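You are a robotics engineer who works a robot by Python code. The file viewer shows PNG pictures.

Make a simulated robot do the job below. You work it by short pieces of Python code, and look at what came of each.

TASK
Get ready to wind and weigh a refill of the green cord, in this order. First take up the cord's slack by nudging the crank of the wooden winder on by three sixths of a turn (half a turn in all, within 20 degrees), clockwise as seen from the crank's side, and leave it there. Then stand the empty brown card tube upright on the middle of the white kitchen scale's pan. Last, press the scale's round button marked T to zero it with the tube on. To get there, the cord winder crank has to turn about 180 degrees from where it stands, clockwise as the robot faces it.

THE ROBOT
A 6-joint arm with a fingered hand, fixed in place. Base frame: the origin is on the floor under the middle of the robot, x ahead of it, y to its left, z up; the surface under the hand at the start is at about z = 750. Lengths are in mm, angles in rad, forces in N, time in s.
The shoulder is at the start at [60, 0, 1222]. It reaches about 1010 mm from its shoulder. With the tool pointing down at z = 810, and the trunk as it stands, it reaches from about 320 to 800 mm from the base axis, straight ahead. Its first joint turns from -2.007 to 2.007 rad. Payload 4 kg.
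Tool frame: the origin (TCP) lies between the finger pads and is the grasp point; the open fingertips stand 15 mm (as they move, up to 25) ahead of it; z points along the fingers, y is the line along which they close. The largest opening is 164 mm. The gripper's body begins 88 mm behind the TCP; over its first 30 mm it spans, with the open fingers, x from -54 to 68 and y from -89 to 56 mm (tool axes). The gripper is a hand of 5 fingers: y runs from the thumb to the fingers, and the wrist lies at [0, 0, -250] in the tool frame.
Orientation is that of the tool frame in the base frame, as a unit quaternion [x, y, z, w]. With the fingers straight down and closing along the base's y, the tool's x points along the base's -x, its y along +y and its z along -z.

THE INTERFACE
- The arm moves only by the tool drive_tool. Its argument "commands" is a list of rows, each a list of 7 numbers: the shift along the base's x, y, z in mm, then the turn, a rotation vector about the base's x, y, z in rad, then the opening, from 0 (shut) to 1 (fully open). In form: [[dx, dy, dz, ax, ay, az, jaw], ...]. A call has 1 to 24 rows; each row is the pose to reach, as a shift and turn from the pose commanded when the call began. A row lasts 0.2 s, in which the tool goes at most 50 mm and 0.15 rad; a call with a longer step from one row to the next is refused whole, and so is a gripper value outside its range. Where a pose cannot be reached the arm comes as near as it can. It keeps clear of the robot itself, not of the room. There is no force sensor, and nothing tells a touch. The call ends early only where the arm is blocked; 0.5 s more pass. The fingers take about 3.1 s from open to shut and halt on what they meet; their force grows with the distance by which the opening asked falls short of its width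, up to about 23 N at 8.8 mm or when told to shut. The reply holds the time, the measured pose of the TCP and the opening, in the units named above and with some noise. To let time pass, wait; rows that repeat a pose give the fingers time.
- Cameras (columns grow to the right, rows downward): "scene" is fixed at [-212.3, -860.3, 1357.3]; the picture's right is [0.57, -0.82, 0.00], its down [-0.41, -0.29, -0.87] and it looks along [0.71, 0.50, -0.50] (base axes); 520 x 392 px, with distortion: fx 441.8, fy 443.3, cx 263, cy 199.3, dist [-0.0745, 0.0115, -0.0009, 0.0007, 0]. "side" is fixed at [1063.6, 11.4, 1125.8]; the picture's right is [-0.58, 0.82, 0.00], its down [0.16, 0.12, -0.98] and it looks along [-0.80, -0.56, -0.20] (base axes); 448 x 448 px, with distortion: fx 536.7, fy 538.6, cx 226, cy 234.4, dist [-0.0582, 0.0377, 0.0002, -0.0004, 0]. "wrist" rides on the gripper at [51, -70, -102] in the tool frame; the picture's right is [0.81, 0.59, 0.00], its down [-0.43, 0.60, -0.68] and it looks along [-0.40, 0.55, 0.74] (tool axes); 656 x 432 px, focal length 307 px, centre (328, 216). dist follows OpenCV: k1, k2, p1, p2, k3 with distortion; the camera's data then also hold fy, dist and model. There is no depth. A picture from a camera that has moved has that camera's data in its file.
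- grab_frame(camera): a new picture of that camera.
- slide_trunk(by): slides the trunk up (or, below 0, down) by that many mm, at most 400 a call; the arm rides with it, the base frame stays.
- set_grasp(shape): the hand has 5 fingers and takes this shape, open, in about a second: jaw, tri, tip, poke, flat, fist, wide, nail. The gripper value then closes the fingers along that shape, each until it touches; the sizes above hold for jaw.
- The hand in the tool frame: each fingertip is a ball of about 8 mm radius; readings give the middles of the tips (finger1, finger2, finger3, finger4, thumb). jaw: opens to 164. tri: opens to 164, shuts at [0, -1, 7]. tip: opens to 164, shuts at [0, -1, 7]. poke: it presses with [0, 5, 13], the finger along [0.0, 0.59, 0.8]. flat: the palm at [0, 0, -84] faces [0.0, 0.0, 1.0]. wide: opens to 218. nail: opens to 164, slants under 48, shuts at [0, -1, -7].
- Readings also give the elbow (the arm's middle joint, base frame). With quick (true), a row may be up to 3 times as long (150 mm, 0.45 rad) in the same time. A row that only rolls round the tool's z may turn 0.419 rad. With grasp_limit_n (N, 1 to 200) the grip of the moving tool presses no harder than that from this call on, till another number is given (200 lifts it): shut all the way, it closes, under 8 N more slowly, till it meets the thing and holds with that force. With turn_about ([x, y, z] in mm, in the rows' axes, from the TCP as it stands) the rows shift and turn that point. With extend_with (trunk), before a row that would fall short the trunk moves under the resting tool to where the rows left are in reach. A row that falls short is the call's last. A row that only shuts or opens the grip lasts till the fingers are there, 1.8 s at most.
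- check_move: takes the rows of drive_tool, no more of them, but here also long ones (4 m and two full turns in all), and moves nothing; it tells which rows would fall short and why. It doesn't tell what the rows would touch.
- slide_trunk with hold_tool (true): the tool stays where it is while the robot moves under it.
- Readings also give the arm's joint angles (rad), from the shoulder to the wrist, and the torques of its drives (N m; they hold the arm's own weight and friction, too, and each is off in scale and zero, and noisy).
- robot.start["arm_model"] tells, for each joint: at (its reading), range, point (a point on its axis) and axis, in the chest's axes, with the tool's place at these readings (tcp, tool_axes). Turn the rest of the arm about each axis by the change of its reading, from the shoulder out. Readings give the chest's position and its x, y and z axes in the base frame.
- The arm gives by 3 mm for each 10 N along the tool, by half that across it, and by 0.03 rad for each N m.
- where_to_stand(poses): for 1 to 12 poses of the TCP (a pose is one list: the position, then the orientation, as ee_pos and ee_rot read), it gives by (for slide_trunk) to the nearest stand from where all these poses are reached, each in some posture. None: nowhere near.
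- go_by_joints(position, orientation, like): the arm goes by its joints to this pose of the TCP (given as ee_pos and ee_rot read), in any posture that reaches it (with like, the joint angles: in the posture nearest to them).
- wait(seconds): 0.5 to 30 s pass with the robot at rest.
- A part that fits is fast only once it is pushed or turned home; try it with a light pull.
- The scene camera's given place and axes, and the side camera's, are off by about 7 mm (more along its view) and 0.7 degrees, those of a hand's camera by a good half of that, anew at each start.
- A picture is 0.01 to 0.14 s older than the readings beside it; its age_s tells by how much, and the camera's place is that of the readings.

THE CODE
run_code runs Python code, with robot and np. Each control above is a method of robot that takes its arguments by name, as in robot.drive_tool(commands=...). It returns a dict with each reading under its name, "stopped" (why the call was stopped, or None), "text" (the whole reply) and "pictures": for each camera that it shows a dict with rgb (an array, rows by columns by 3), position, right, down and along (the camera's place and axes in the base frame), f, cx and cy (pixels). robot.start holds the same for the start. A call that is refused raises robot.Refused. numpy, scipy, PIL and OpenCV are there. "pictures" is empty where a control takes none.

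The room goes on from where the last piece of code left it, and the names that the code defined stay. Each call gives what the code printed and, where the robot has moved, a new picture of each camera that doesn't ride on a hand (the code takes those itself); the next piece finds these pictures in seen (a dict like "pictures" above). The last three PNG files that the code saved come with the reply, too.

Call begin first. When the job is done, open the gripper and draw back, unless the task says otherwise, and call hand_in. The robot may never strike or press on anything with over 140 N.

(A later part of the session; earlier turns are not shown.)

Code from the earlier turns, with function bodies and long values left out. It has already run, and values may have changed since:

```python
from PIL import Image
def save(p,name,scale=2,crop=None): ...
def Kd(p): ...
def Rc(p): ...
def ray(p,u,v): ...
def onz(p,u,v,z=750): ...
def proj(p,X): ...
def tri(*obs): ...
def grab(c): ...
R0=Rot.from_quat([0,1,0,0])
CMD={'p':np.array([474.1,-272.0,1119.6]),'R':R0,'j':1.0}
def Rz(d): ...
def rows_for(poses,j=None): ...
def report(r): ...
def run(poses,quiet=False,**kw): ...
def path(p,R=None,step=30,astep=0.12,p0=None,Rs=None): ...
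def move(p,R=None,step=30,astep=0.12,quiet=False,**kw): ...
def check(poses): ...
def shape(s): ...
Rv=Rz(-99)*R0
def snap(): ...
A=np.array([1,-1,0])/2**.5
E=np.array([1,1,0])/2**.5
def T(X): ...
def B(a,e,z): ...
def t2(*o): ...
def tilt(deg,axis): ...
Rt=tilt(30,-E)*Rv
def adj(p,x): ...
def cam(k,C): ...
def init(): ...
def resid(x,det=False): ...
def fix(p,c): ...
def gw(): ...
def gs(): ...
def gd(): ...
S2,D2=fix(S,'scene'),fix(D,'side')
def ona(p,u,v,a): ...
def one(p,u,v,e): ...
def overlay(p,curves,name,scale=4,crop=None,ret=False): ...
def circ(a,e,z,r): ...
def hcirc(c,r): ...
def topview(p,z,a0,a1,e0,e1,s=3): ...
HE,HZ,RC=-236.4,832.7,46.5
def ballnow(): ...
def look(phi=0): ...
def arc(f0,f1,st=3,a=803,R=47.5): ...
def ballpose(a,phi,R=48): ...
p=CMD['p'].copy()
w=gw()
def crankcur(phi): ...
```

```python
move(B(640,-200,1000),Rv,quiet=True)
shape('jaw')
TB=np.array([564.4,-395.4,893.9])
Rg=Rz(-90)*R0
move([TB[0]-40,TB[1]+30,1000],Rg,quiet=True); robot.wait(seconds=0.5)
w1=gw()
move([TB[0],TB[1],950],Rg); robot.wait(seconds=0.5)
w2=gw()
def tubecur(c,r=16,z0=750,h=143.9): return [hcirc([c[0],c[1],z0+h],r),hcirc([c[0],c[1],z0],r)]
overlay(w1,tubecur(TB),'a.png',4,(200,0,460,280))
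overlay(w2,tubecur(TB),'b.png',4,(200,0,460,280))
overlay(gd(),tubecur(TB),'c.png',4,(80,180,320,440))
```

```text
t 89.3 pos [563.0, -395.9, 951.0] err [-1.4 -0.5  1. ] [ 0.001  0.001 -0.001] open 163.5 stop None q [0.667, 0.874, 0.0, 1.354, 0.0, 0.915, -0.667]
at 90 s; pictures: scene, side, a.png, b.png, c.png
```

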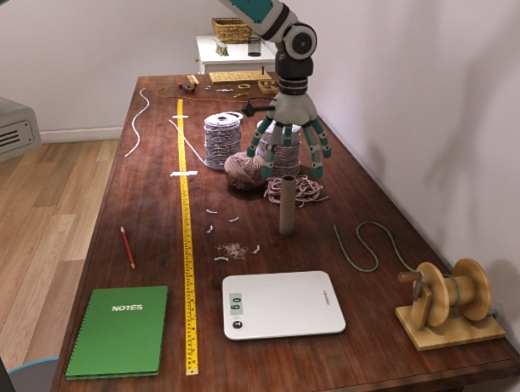

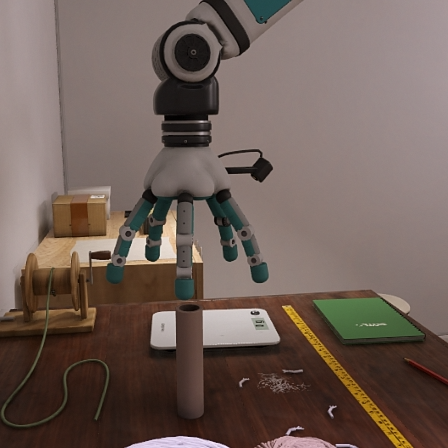

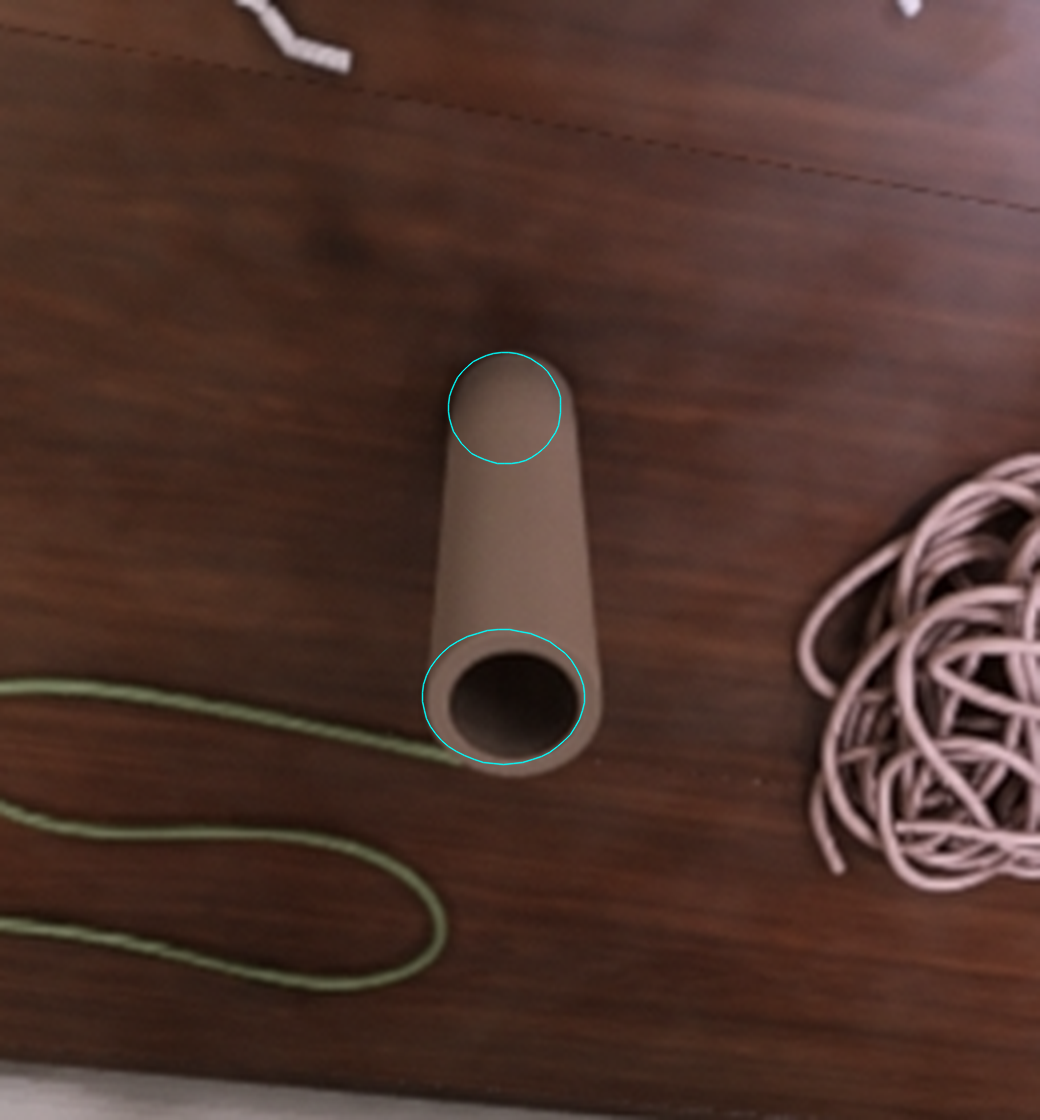

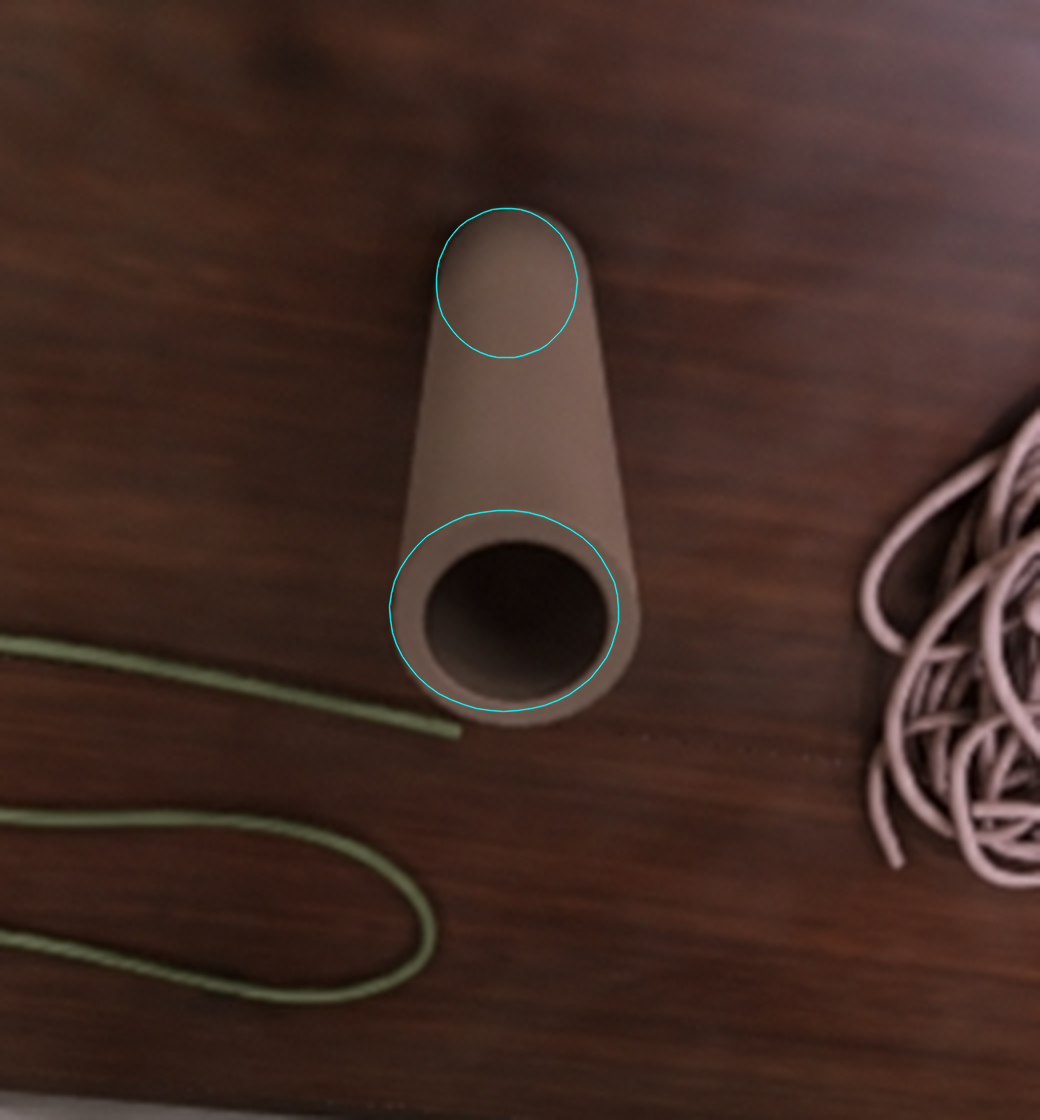

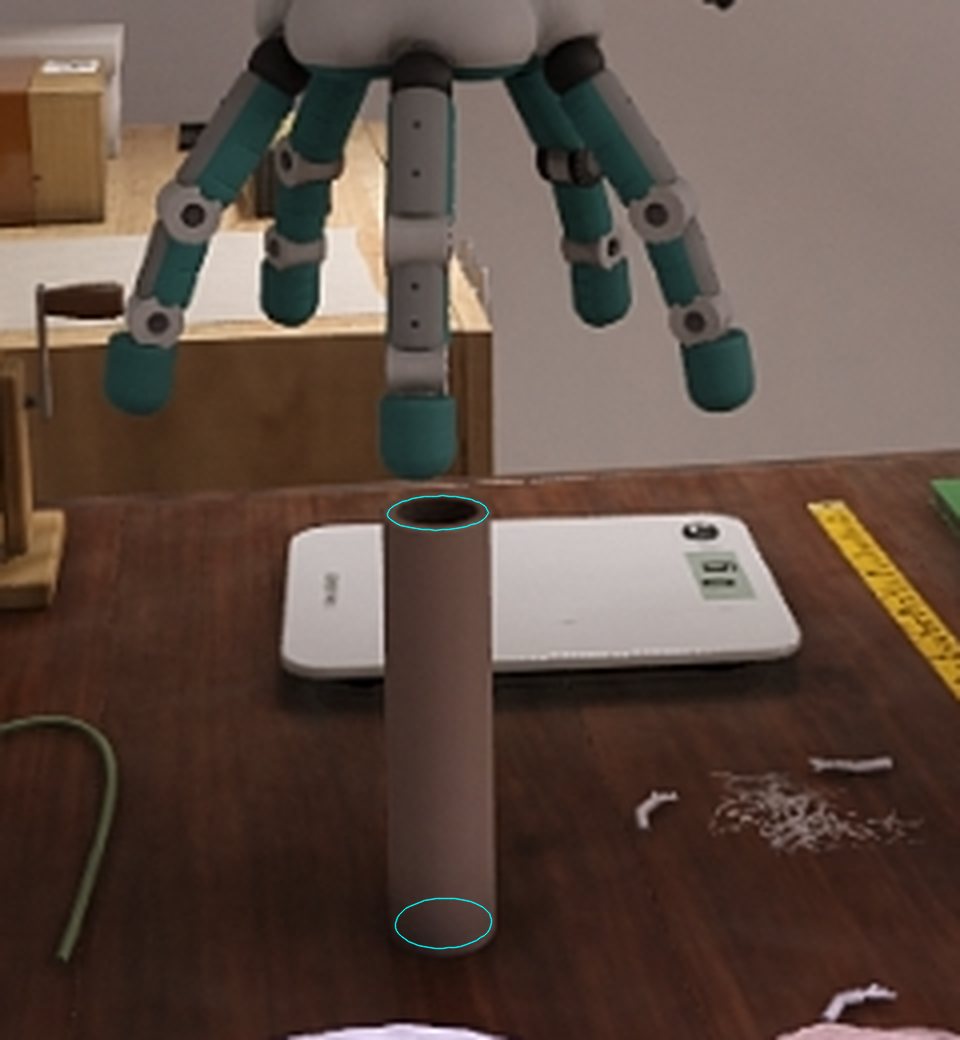

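```python
X,res=tri((w1,514/4+200,703/4),(w2,516/4+200,620/4),(D2,437/4+80,511/4+180),(S2,721/2.5,445/2.5)); print(X,res)
print(onz(w2,516/4+200,620/4,894.5), onz(w1,514/4+200,703/4,894.5))
TB=np.array([X[0],X[1],894.5])
def grip(j,n=1,**kw):
    return run([(CMD['p'],CMD['R'],j)]*n,**kw)
r=grip(0.42,2); print(r['fingertips'])
move([TB[0],TB[1],905],step=15,quiet=True)
r=move([TB[0],TB[1],866],step=10)
r=robot.wait(seconds=0.5); print(r['ee_pos'],r['fingertips'])
overlay(gw(),tubecur(TB,17,h=144.5),'a.png',2)
overlay(gd(),tubecur(TB,17,h=144.5),'c.png',4,(80,180,320,440))
```

```text
[ 565.7 -394.1  894.6] [0.4, 0.2, 0.4, 0.3]
[ 565.526 -394.12   894.5  ] [ 566.052 -393.888  894.5  ]
t 92.4 pos [563.5, -395.8, 950.7] err [-0.9 -0.4  0.7] [ 0.001  0.001 -0.001] open 68.3 stop None q [0.665, 0.874, 0.0, 1.354, 0.0, 0.915, -0.665]
[[40.2, -12.5, 7.1], [24.7, 33.7, 6.9], [-24.8, 33.4, 7.0], [-40.1, -13.3, 6.8], [0.6, -42.9, 7.0]]
t 95.1 pos [565.1, -394.6, 867.9] err [-0.6 -0.5  1.9] [ 0.001  0.001 -0.001] open 68.4 stop None q [0.663, 1.025, 0.0, 1.312, 0.0, 0.805, -0.663]
[565.4, -394.5, 867.6] [[40.2, -12.5, 7.1], [24.7, 33.7, 6.9], [-24.8, 33.4, 7.0], [-40.1, -13.3, 6.8], [0.6, -42.9, 7.0]]
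at 96 s; pictures: scene, side, a.png, c.png
```

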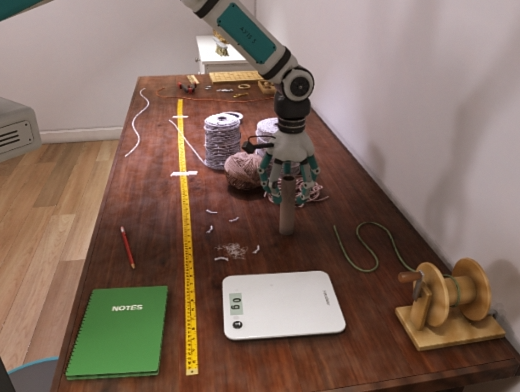

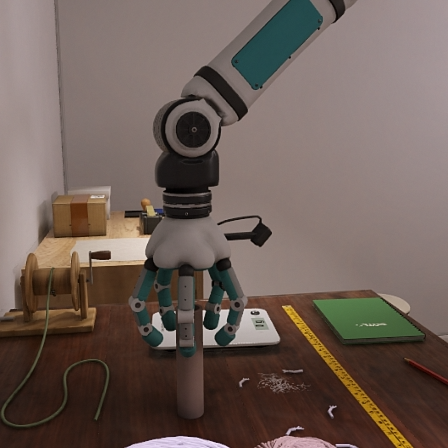

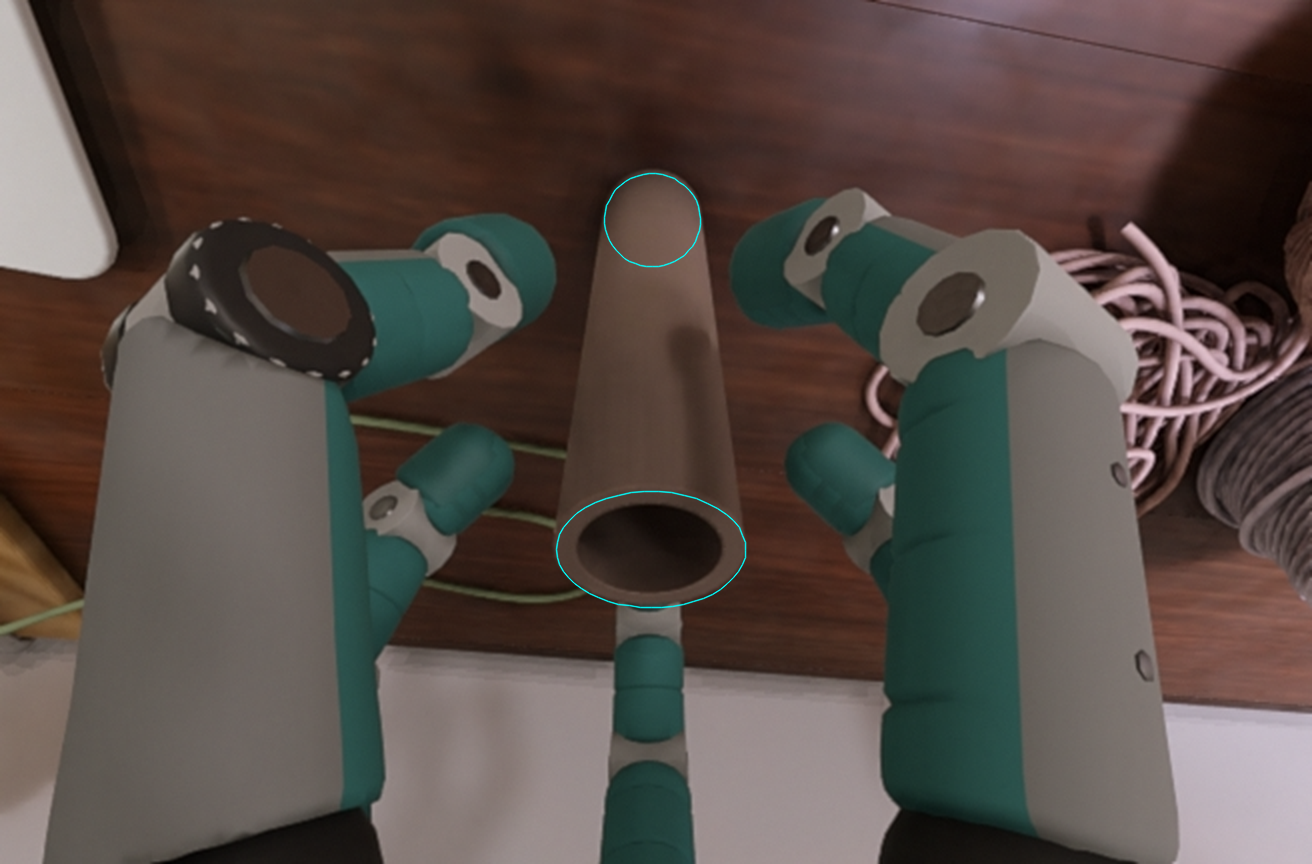

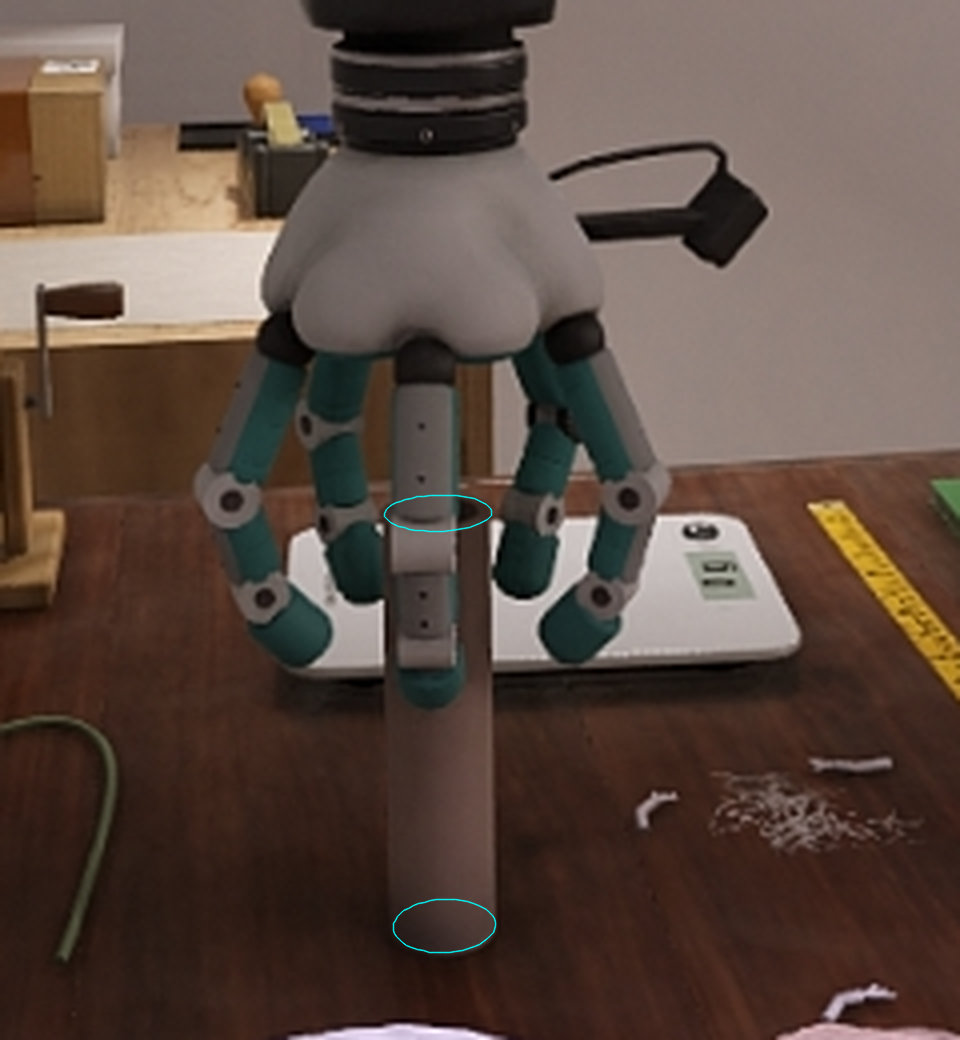

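```python
r=grip(0.0,2,grasp_limit_n=6); r=robot.wait(seconds=1); print(r['ee_pos'],r['opening'],r['fingertips'])
G0=np.array(r['ee_pos'])
overlay(gw(),tubecur(TB,17,h=144.5),'a.png',2)
if 25<r['opening']<42:
    move(CMD['p']+[0,0,24],step=6,quiet=True)
    move(CMD['p']+[0,0,36],step=12)
    r=robot.wait(seconds=0.5); dp=np.array(r['ee_pos'])-G0; print(dp,r['opening'],r['fingertips'])
    cu=tubecur(TB+dp,17,750+dp[2],144.5)
    overlay(gw(),cu,'b.png',2)
    overlay(gd(),cu,'c.png',4,(80,180,320,440))
```

```text
t 97.7 pos [565.4, -394.5, 867.4] err [-0.3 -0.4  1.4] [ 0.001  0.001 -0.001] open 29.9 stop None q [0.663, 1.026, 0.0, 1.312, 0.0, 0.805, -0.663]
[565.4, -394.6, 867.5] 29.9 [[20.9, -7.3, 7.7], [14.2, 18.6, 5.6], [-14.0, 17.8, 5.5], [-21.0, -6.8, 6.6], [0.3, -21.4, 5.8]]
t 100.9 pos [564.9, -394.6, 926.1] err [-0.8 -0.5  0.1] [ 0.001  0.001 -0.001] open 29.9 stop None q [0.663, 0.918, 0.0, 1.344, 0.0, 0.88, -0.663]
[-0.3  0.  58.2] 29.9 [[21.0, -7.6, 6.8], [14.2, 18.6, 5.6], [-13.0, 19.4, 6.1], [-20.4, -6.2, 5.8], [0.3, -21.4, 5.8]]
at 101 s; pictures: scene, side, a.png, b.png, c.png
```

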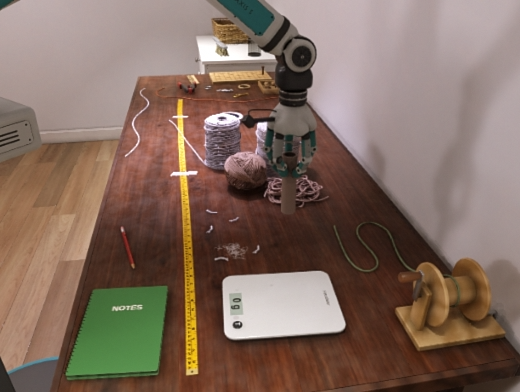

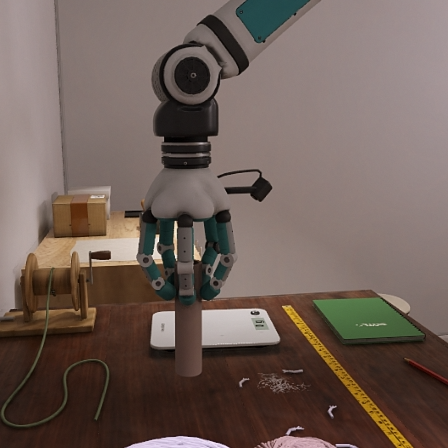

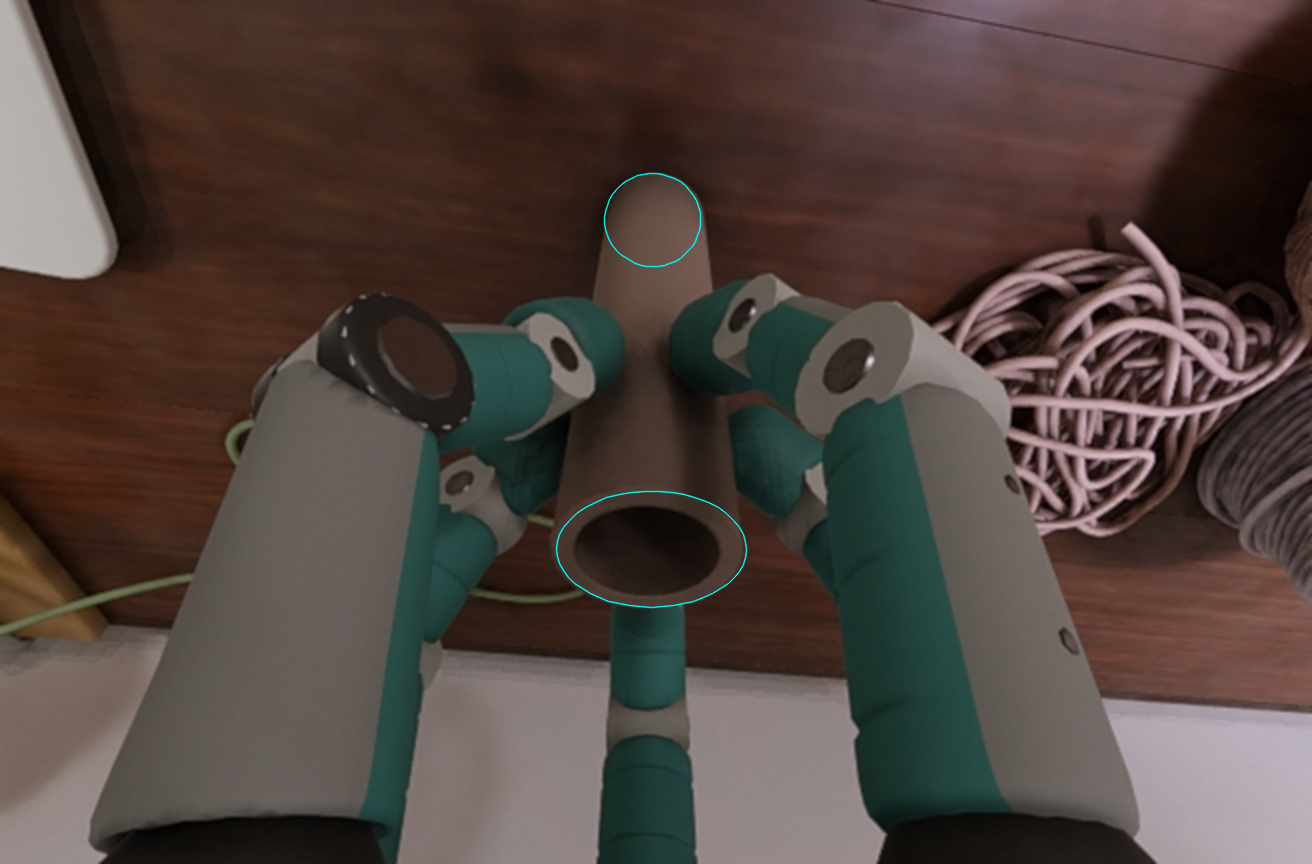

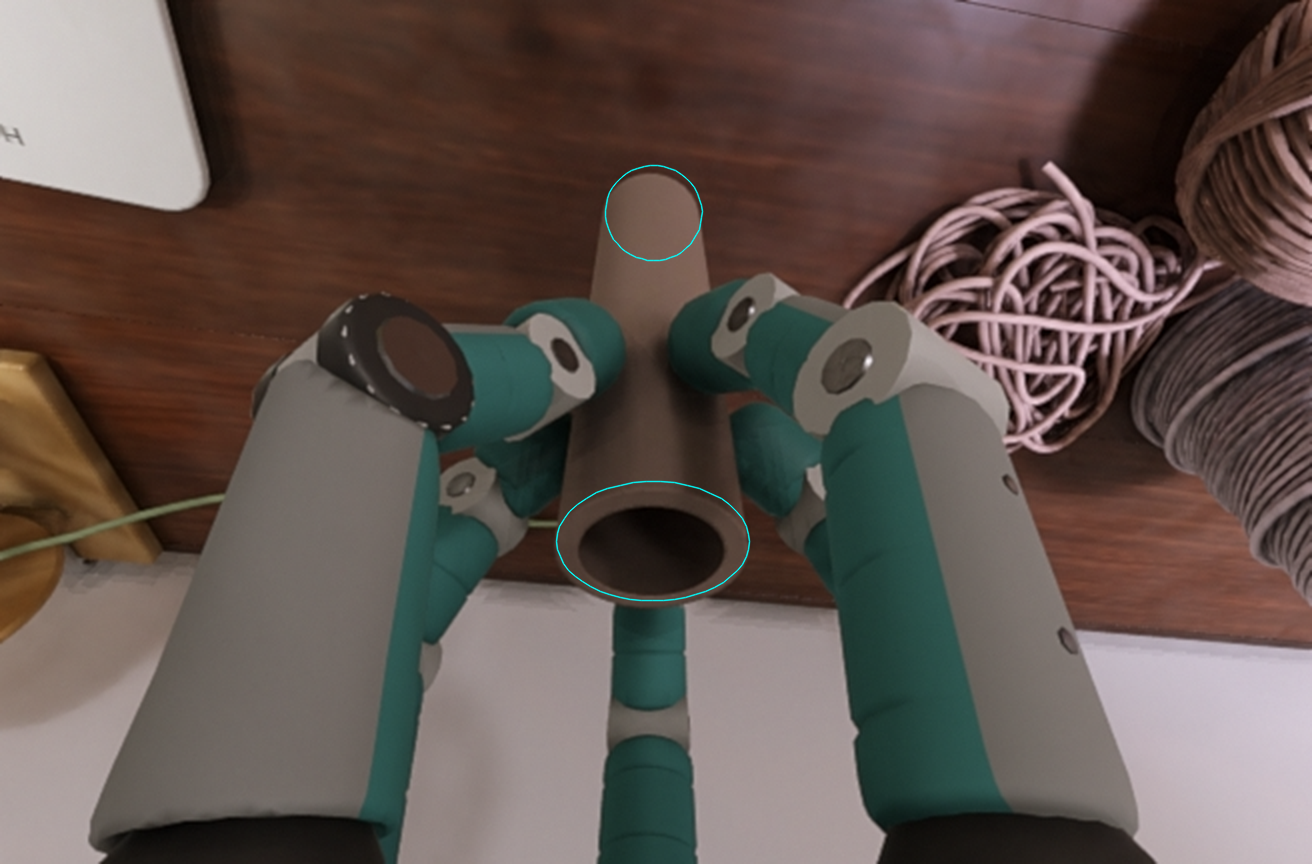

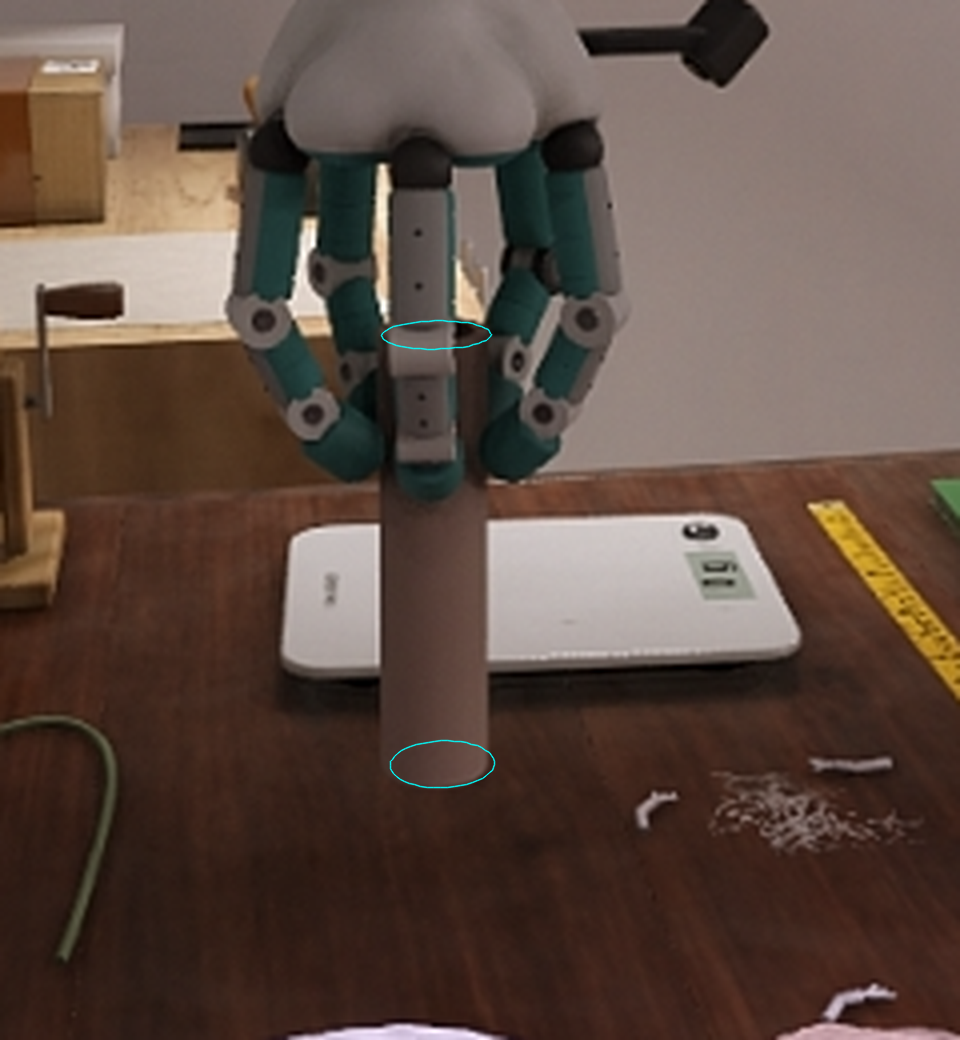

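```python
SC=B(612,-137,766.5); print(SC)
move([SC[0],SC[1],926],step=15)
move([SC[0],SC[1],894],step=8)
r=robot.wait(seconds=0.5); p=np.array(r['ee_pos']); print(p,r['opening'])
cu=tubecur(p,17,p[2]-117.5,144.5)+[[SC]]
overlay(gw(),cu,'a.png',2)
overlay(gd(),cu,'b.png',6,(140,210,300,360))
overlay(gs(),cu,'c.png',6,(210,200,370,350))
```

```text
[ 335.876 -529.623  766.5  ]
t 105.3 pos [334.9, -530.8, 926.5] err [-1.  -1.2  0.5] [ 0.001  0.001 -0.   ] open 30.3 stop None q [1.093, 0.813, 0.0, 1.541, 0.002, 0.787, -1.093]
t 106.5 pos [336.5, -531.1, 895.2] err [ 0.6 -1.5  1.2] [ 0.001  0.001 -0.   ] open 30.3 stop None q [1.091, 0.874, 0.0, 1.529, -0.002, 0.742, -1.089]
[ 336.5 -531.2  895.6] 30.3
at 107 s; pictures: scene, side, a.png, b.png, c.png
```

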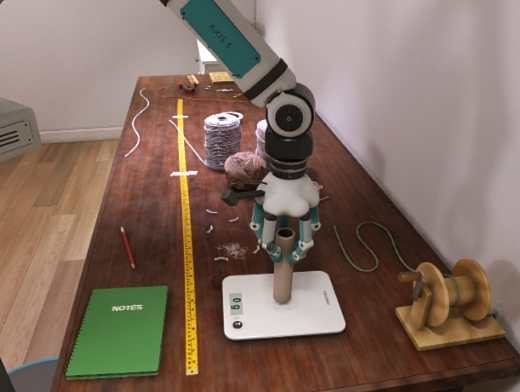

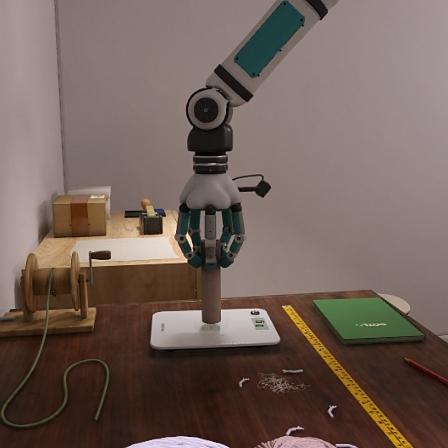

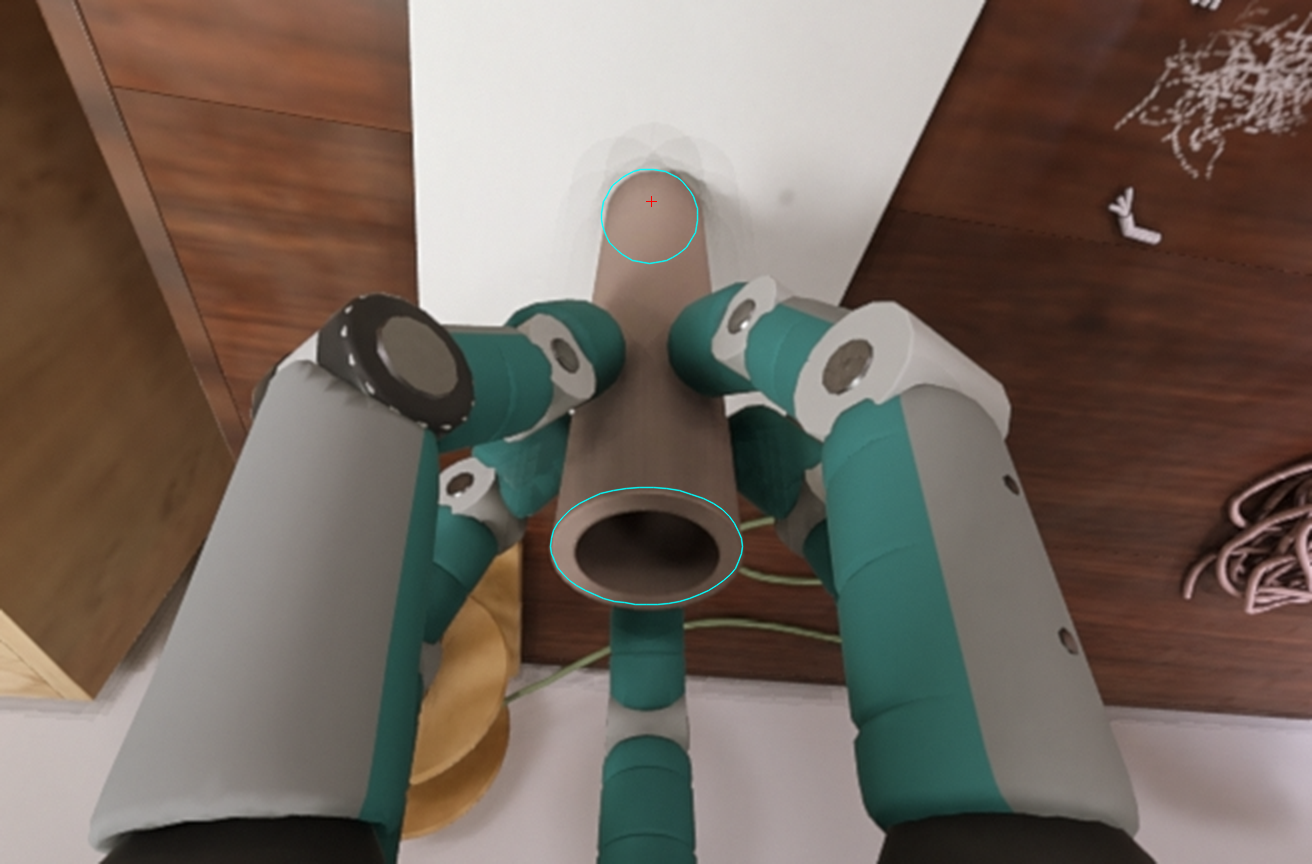

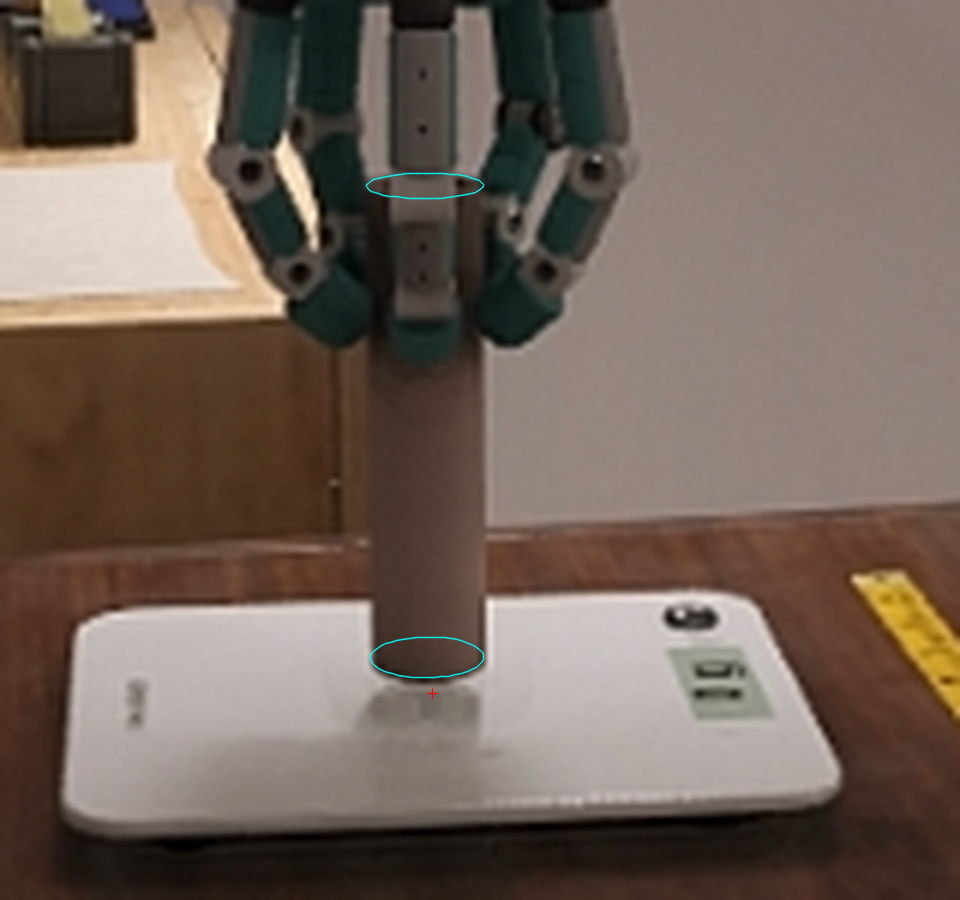

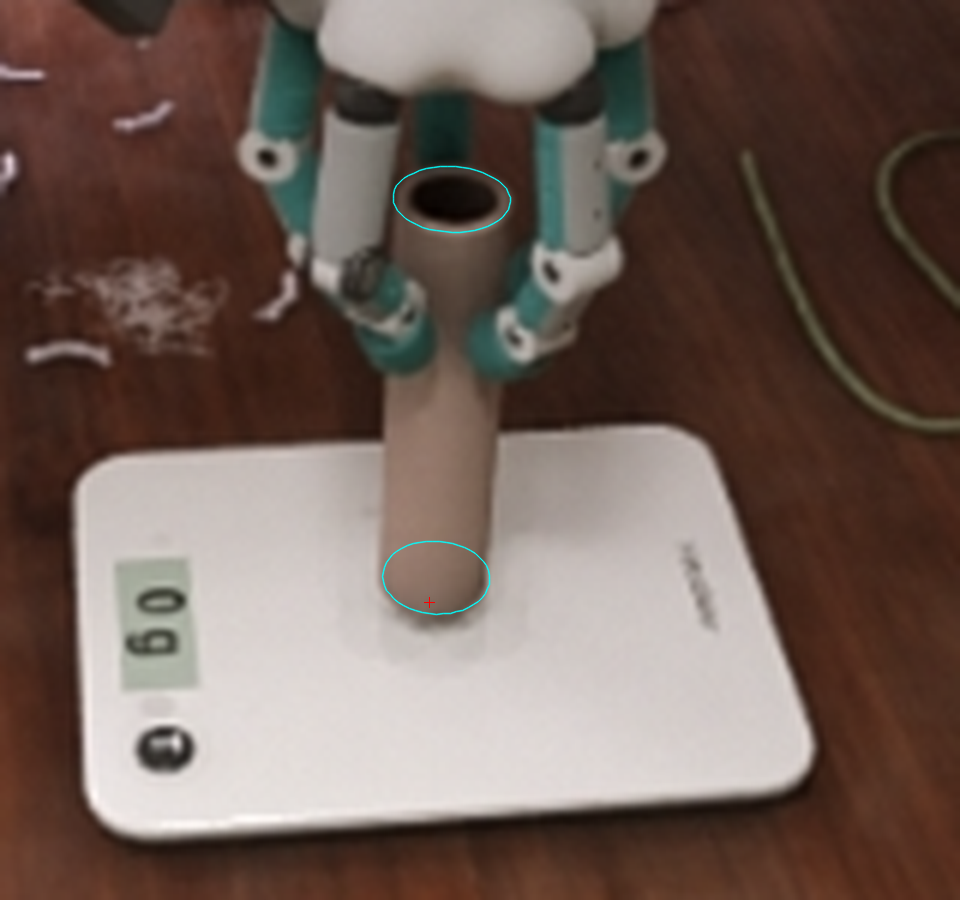

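```python
def disp(p=None):
    p=p or gs()
    im=topview(p,766.6,500,550,-205,-90,s=4); return np.ascontiguousarray(np.rot90(im,1))
def dispraw(p): return p['rgb'][293:315,230:243].astype(float).mean(2)
ref=dispraw(gs()); ref/=ref.mean()
tiles=[]
for z in [888,886,884.5,883.3,882.1,881]:
    r=move([SC[0],SC[1],z],step=2,quiet=True); r=robot.wait(seconds=0.6)
    s=gs(); d=dispraw(s); d/=d.mean(); e=np.abs(d-ref).mean()
    print(z,r['ee_pos'],round(e,3)); tiles.append(disp(s))
    if e>0.05: break
Image.fromarray(np.vstack(tiles)).save('a.png')
overlay(gd(),[],'b.png',6,(140,210,300,360))
```

```text
888 [334.4, -529.9, 888.9] 0.005
886 [335.3, -530.1, 887.2] 0.006
884.5 [334.7, -530.2, 886.1] 0.005
883.3 [334.8, -530.5, 885.4] 0.215
at 112 s; pictures: scene, side, a.png, b.png
```

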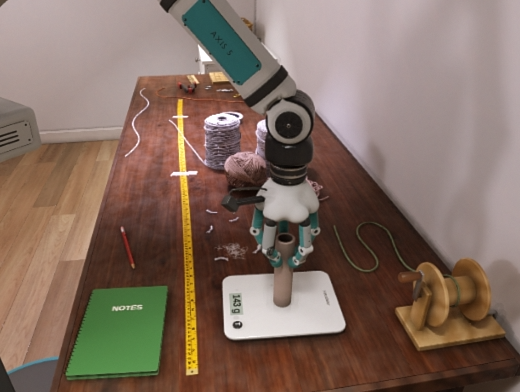

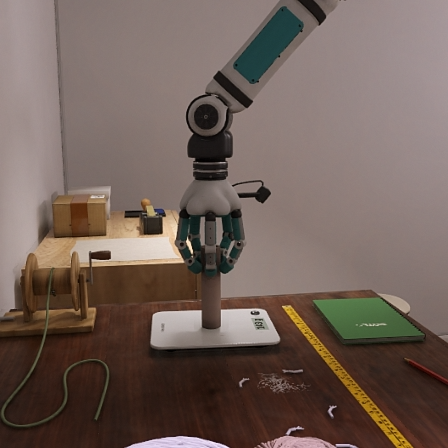

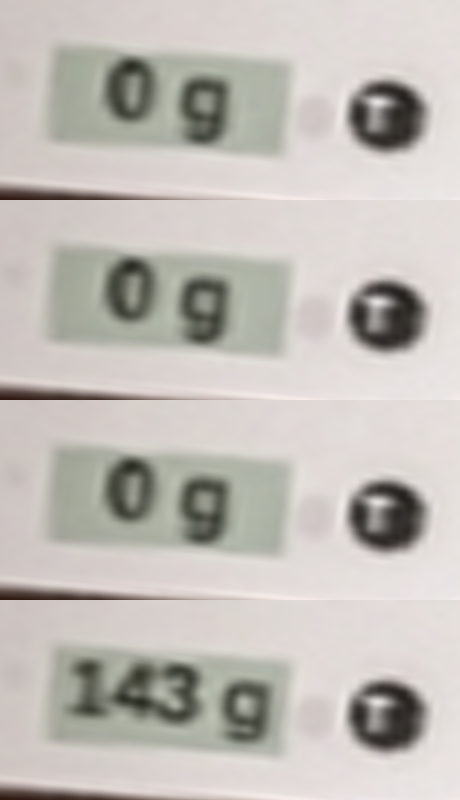

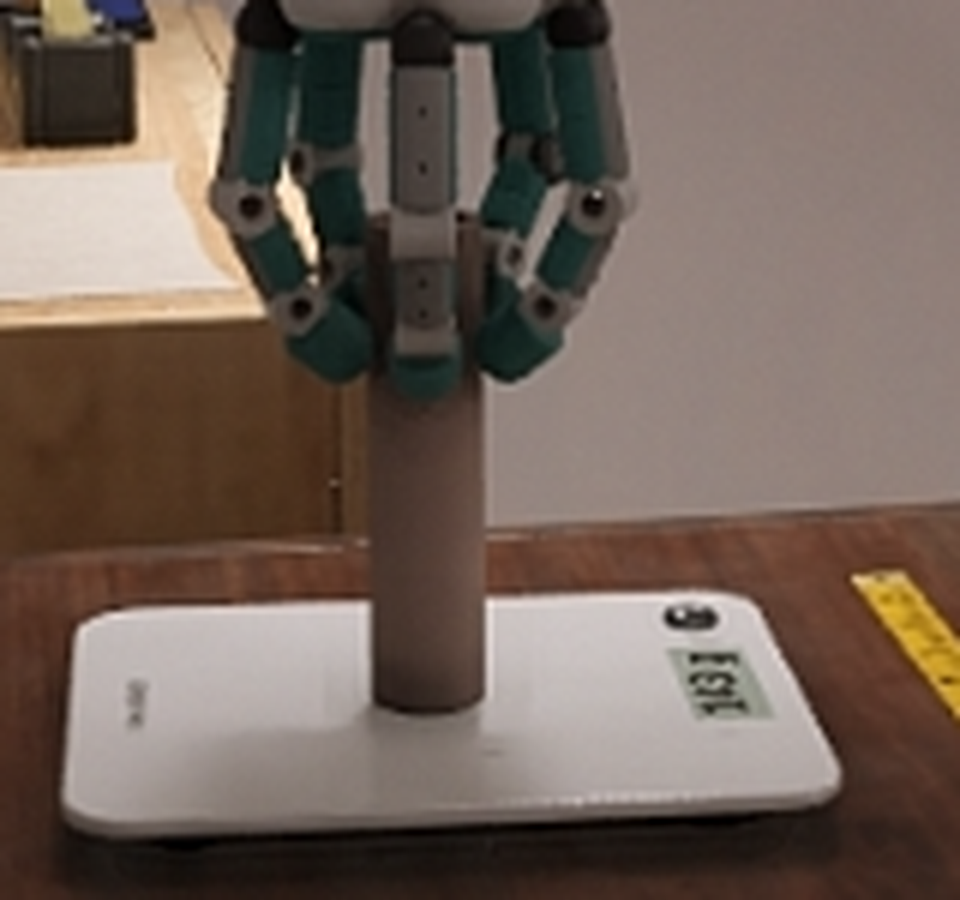

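```python
r=run([(CMD['p'],CMD['R'],j) for j in [0.19,0.22,0.25,0.3,0.4,0.5]]); print(r['fingertips'])
r=robot.wait(seconds=1); print(r['opening'])
overlay(gw(),[],'a.png',2)
if r['opening']>70:
    move(CMD['p']+[0,0,100],step=15)
    robot.wait(seconds=1)
    cu=tubecur(SC,17,766.5,144.5)
    s=gs(); overlay(s,cu,'b.png',6,(210,200,370,350)); overlay(gw(),cu,'c.png',2)
```

```text
t 115.1 pos [334.8, -530.5, 885.0] err [-1.1 -0.9  1.7] [-0.     0.003 -0.   ] open 80.8 stop None q [1.091, 0.895, 0.0, 1.522, -0.002, 0.726, -1.091]
[[45.5, -14.5, 7.1], [29.5, 39.5, 6.7], [-27.9, 38.3, 6.8], [-46.3, -15.0, 5.9], [0.2, -49.3, 6.9]]
80.9
t 117.8 pos [335.0, -531.1, 985.7] err [-0.9 -1.5  2.4] [-0.001  0.001 -0.   ] open 80.9 stop None q [1.091, 0.712, 0.0, 1.55, 0.0, 0.878, -1.091]
at 119 s; pictures: scene, side, a.png, b.png, c.png
```

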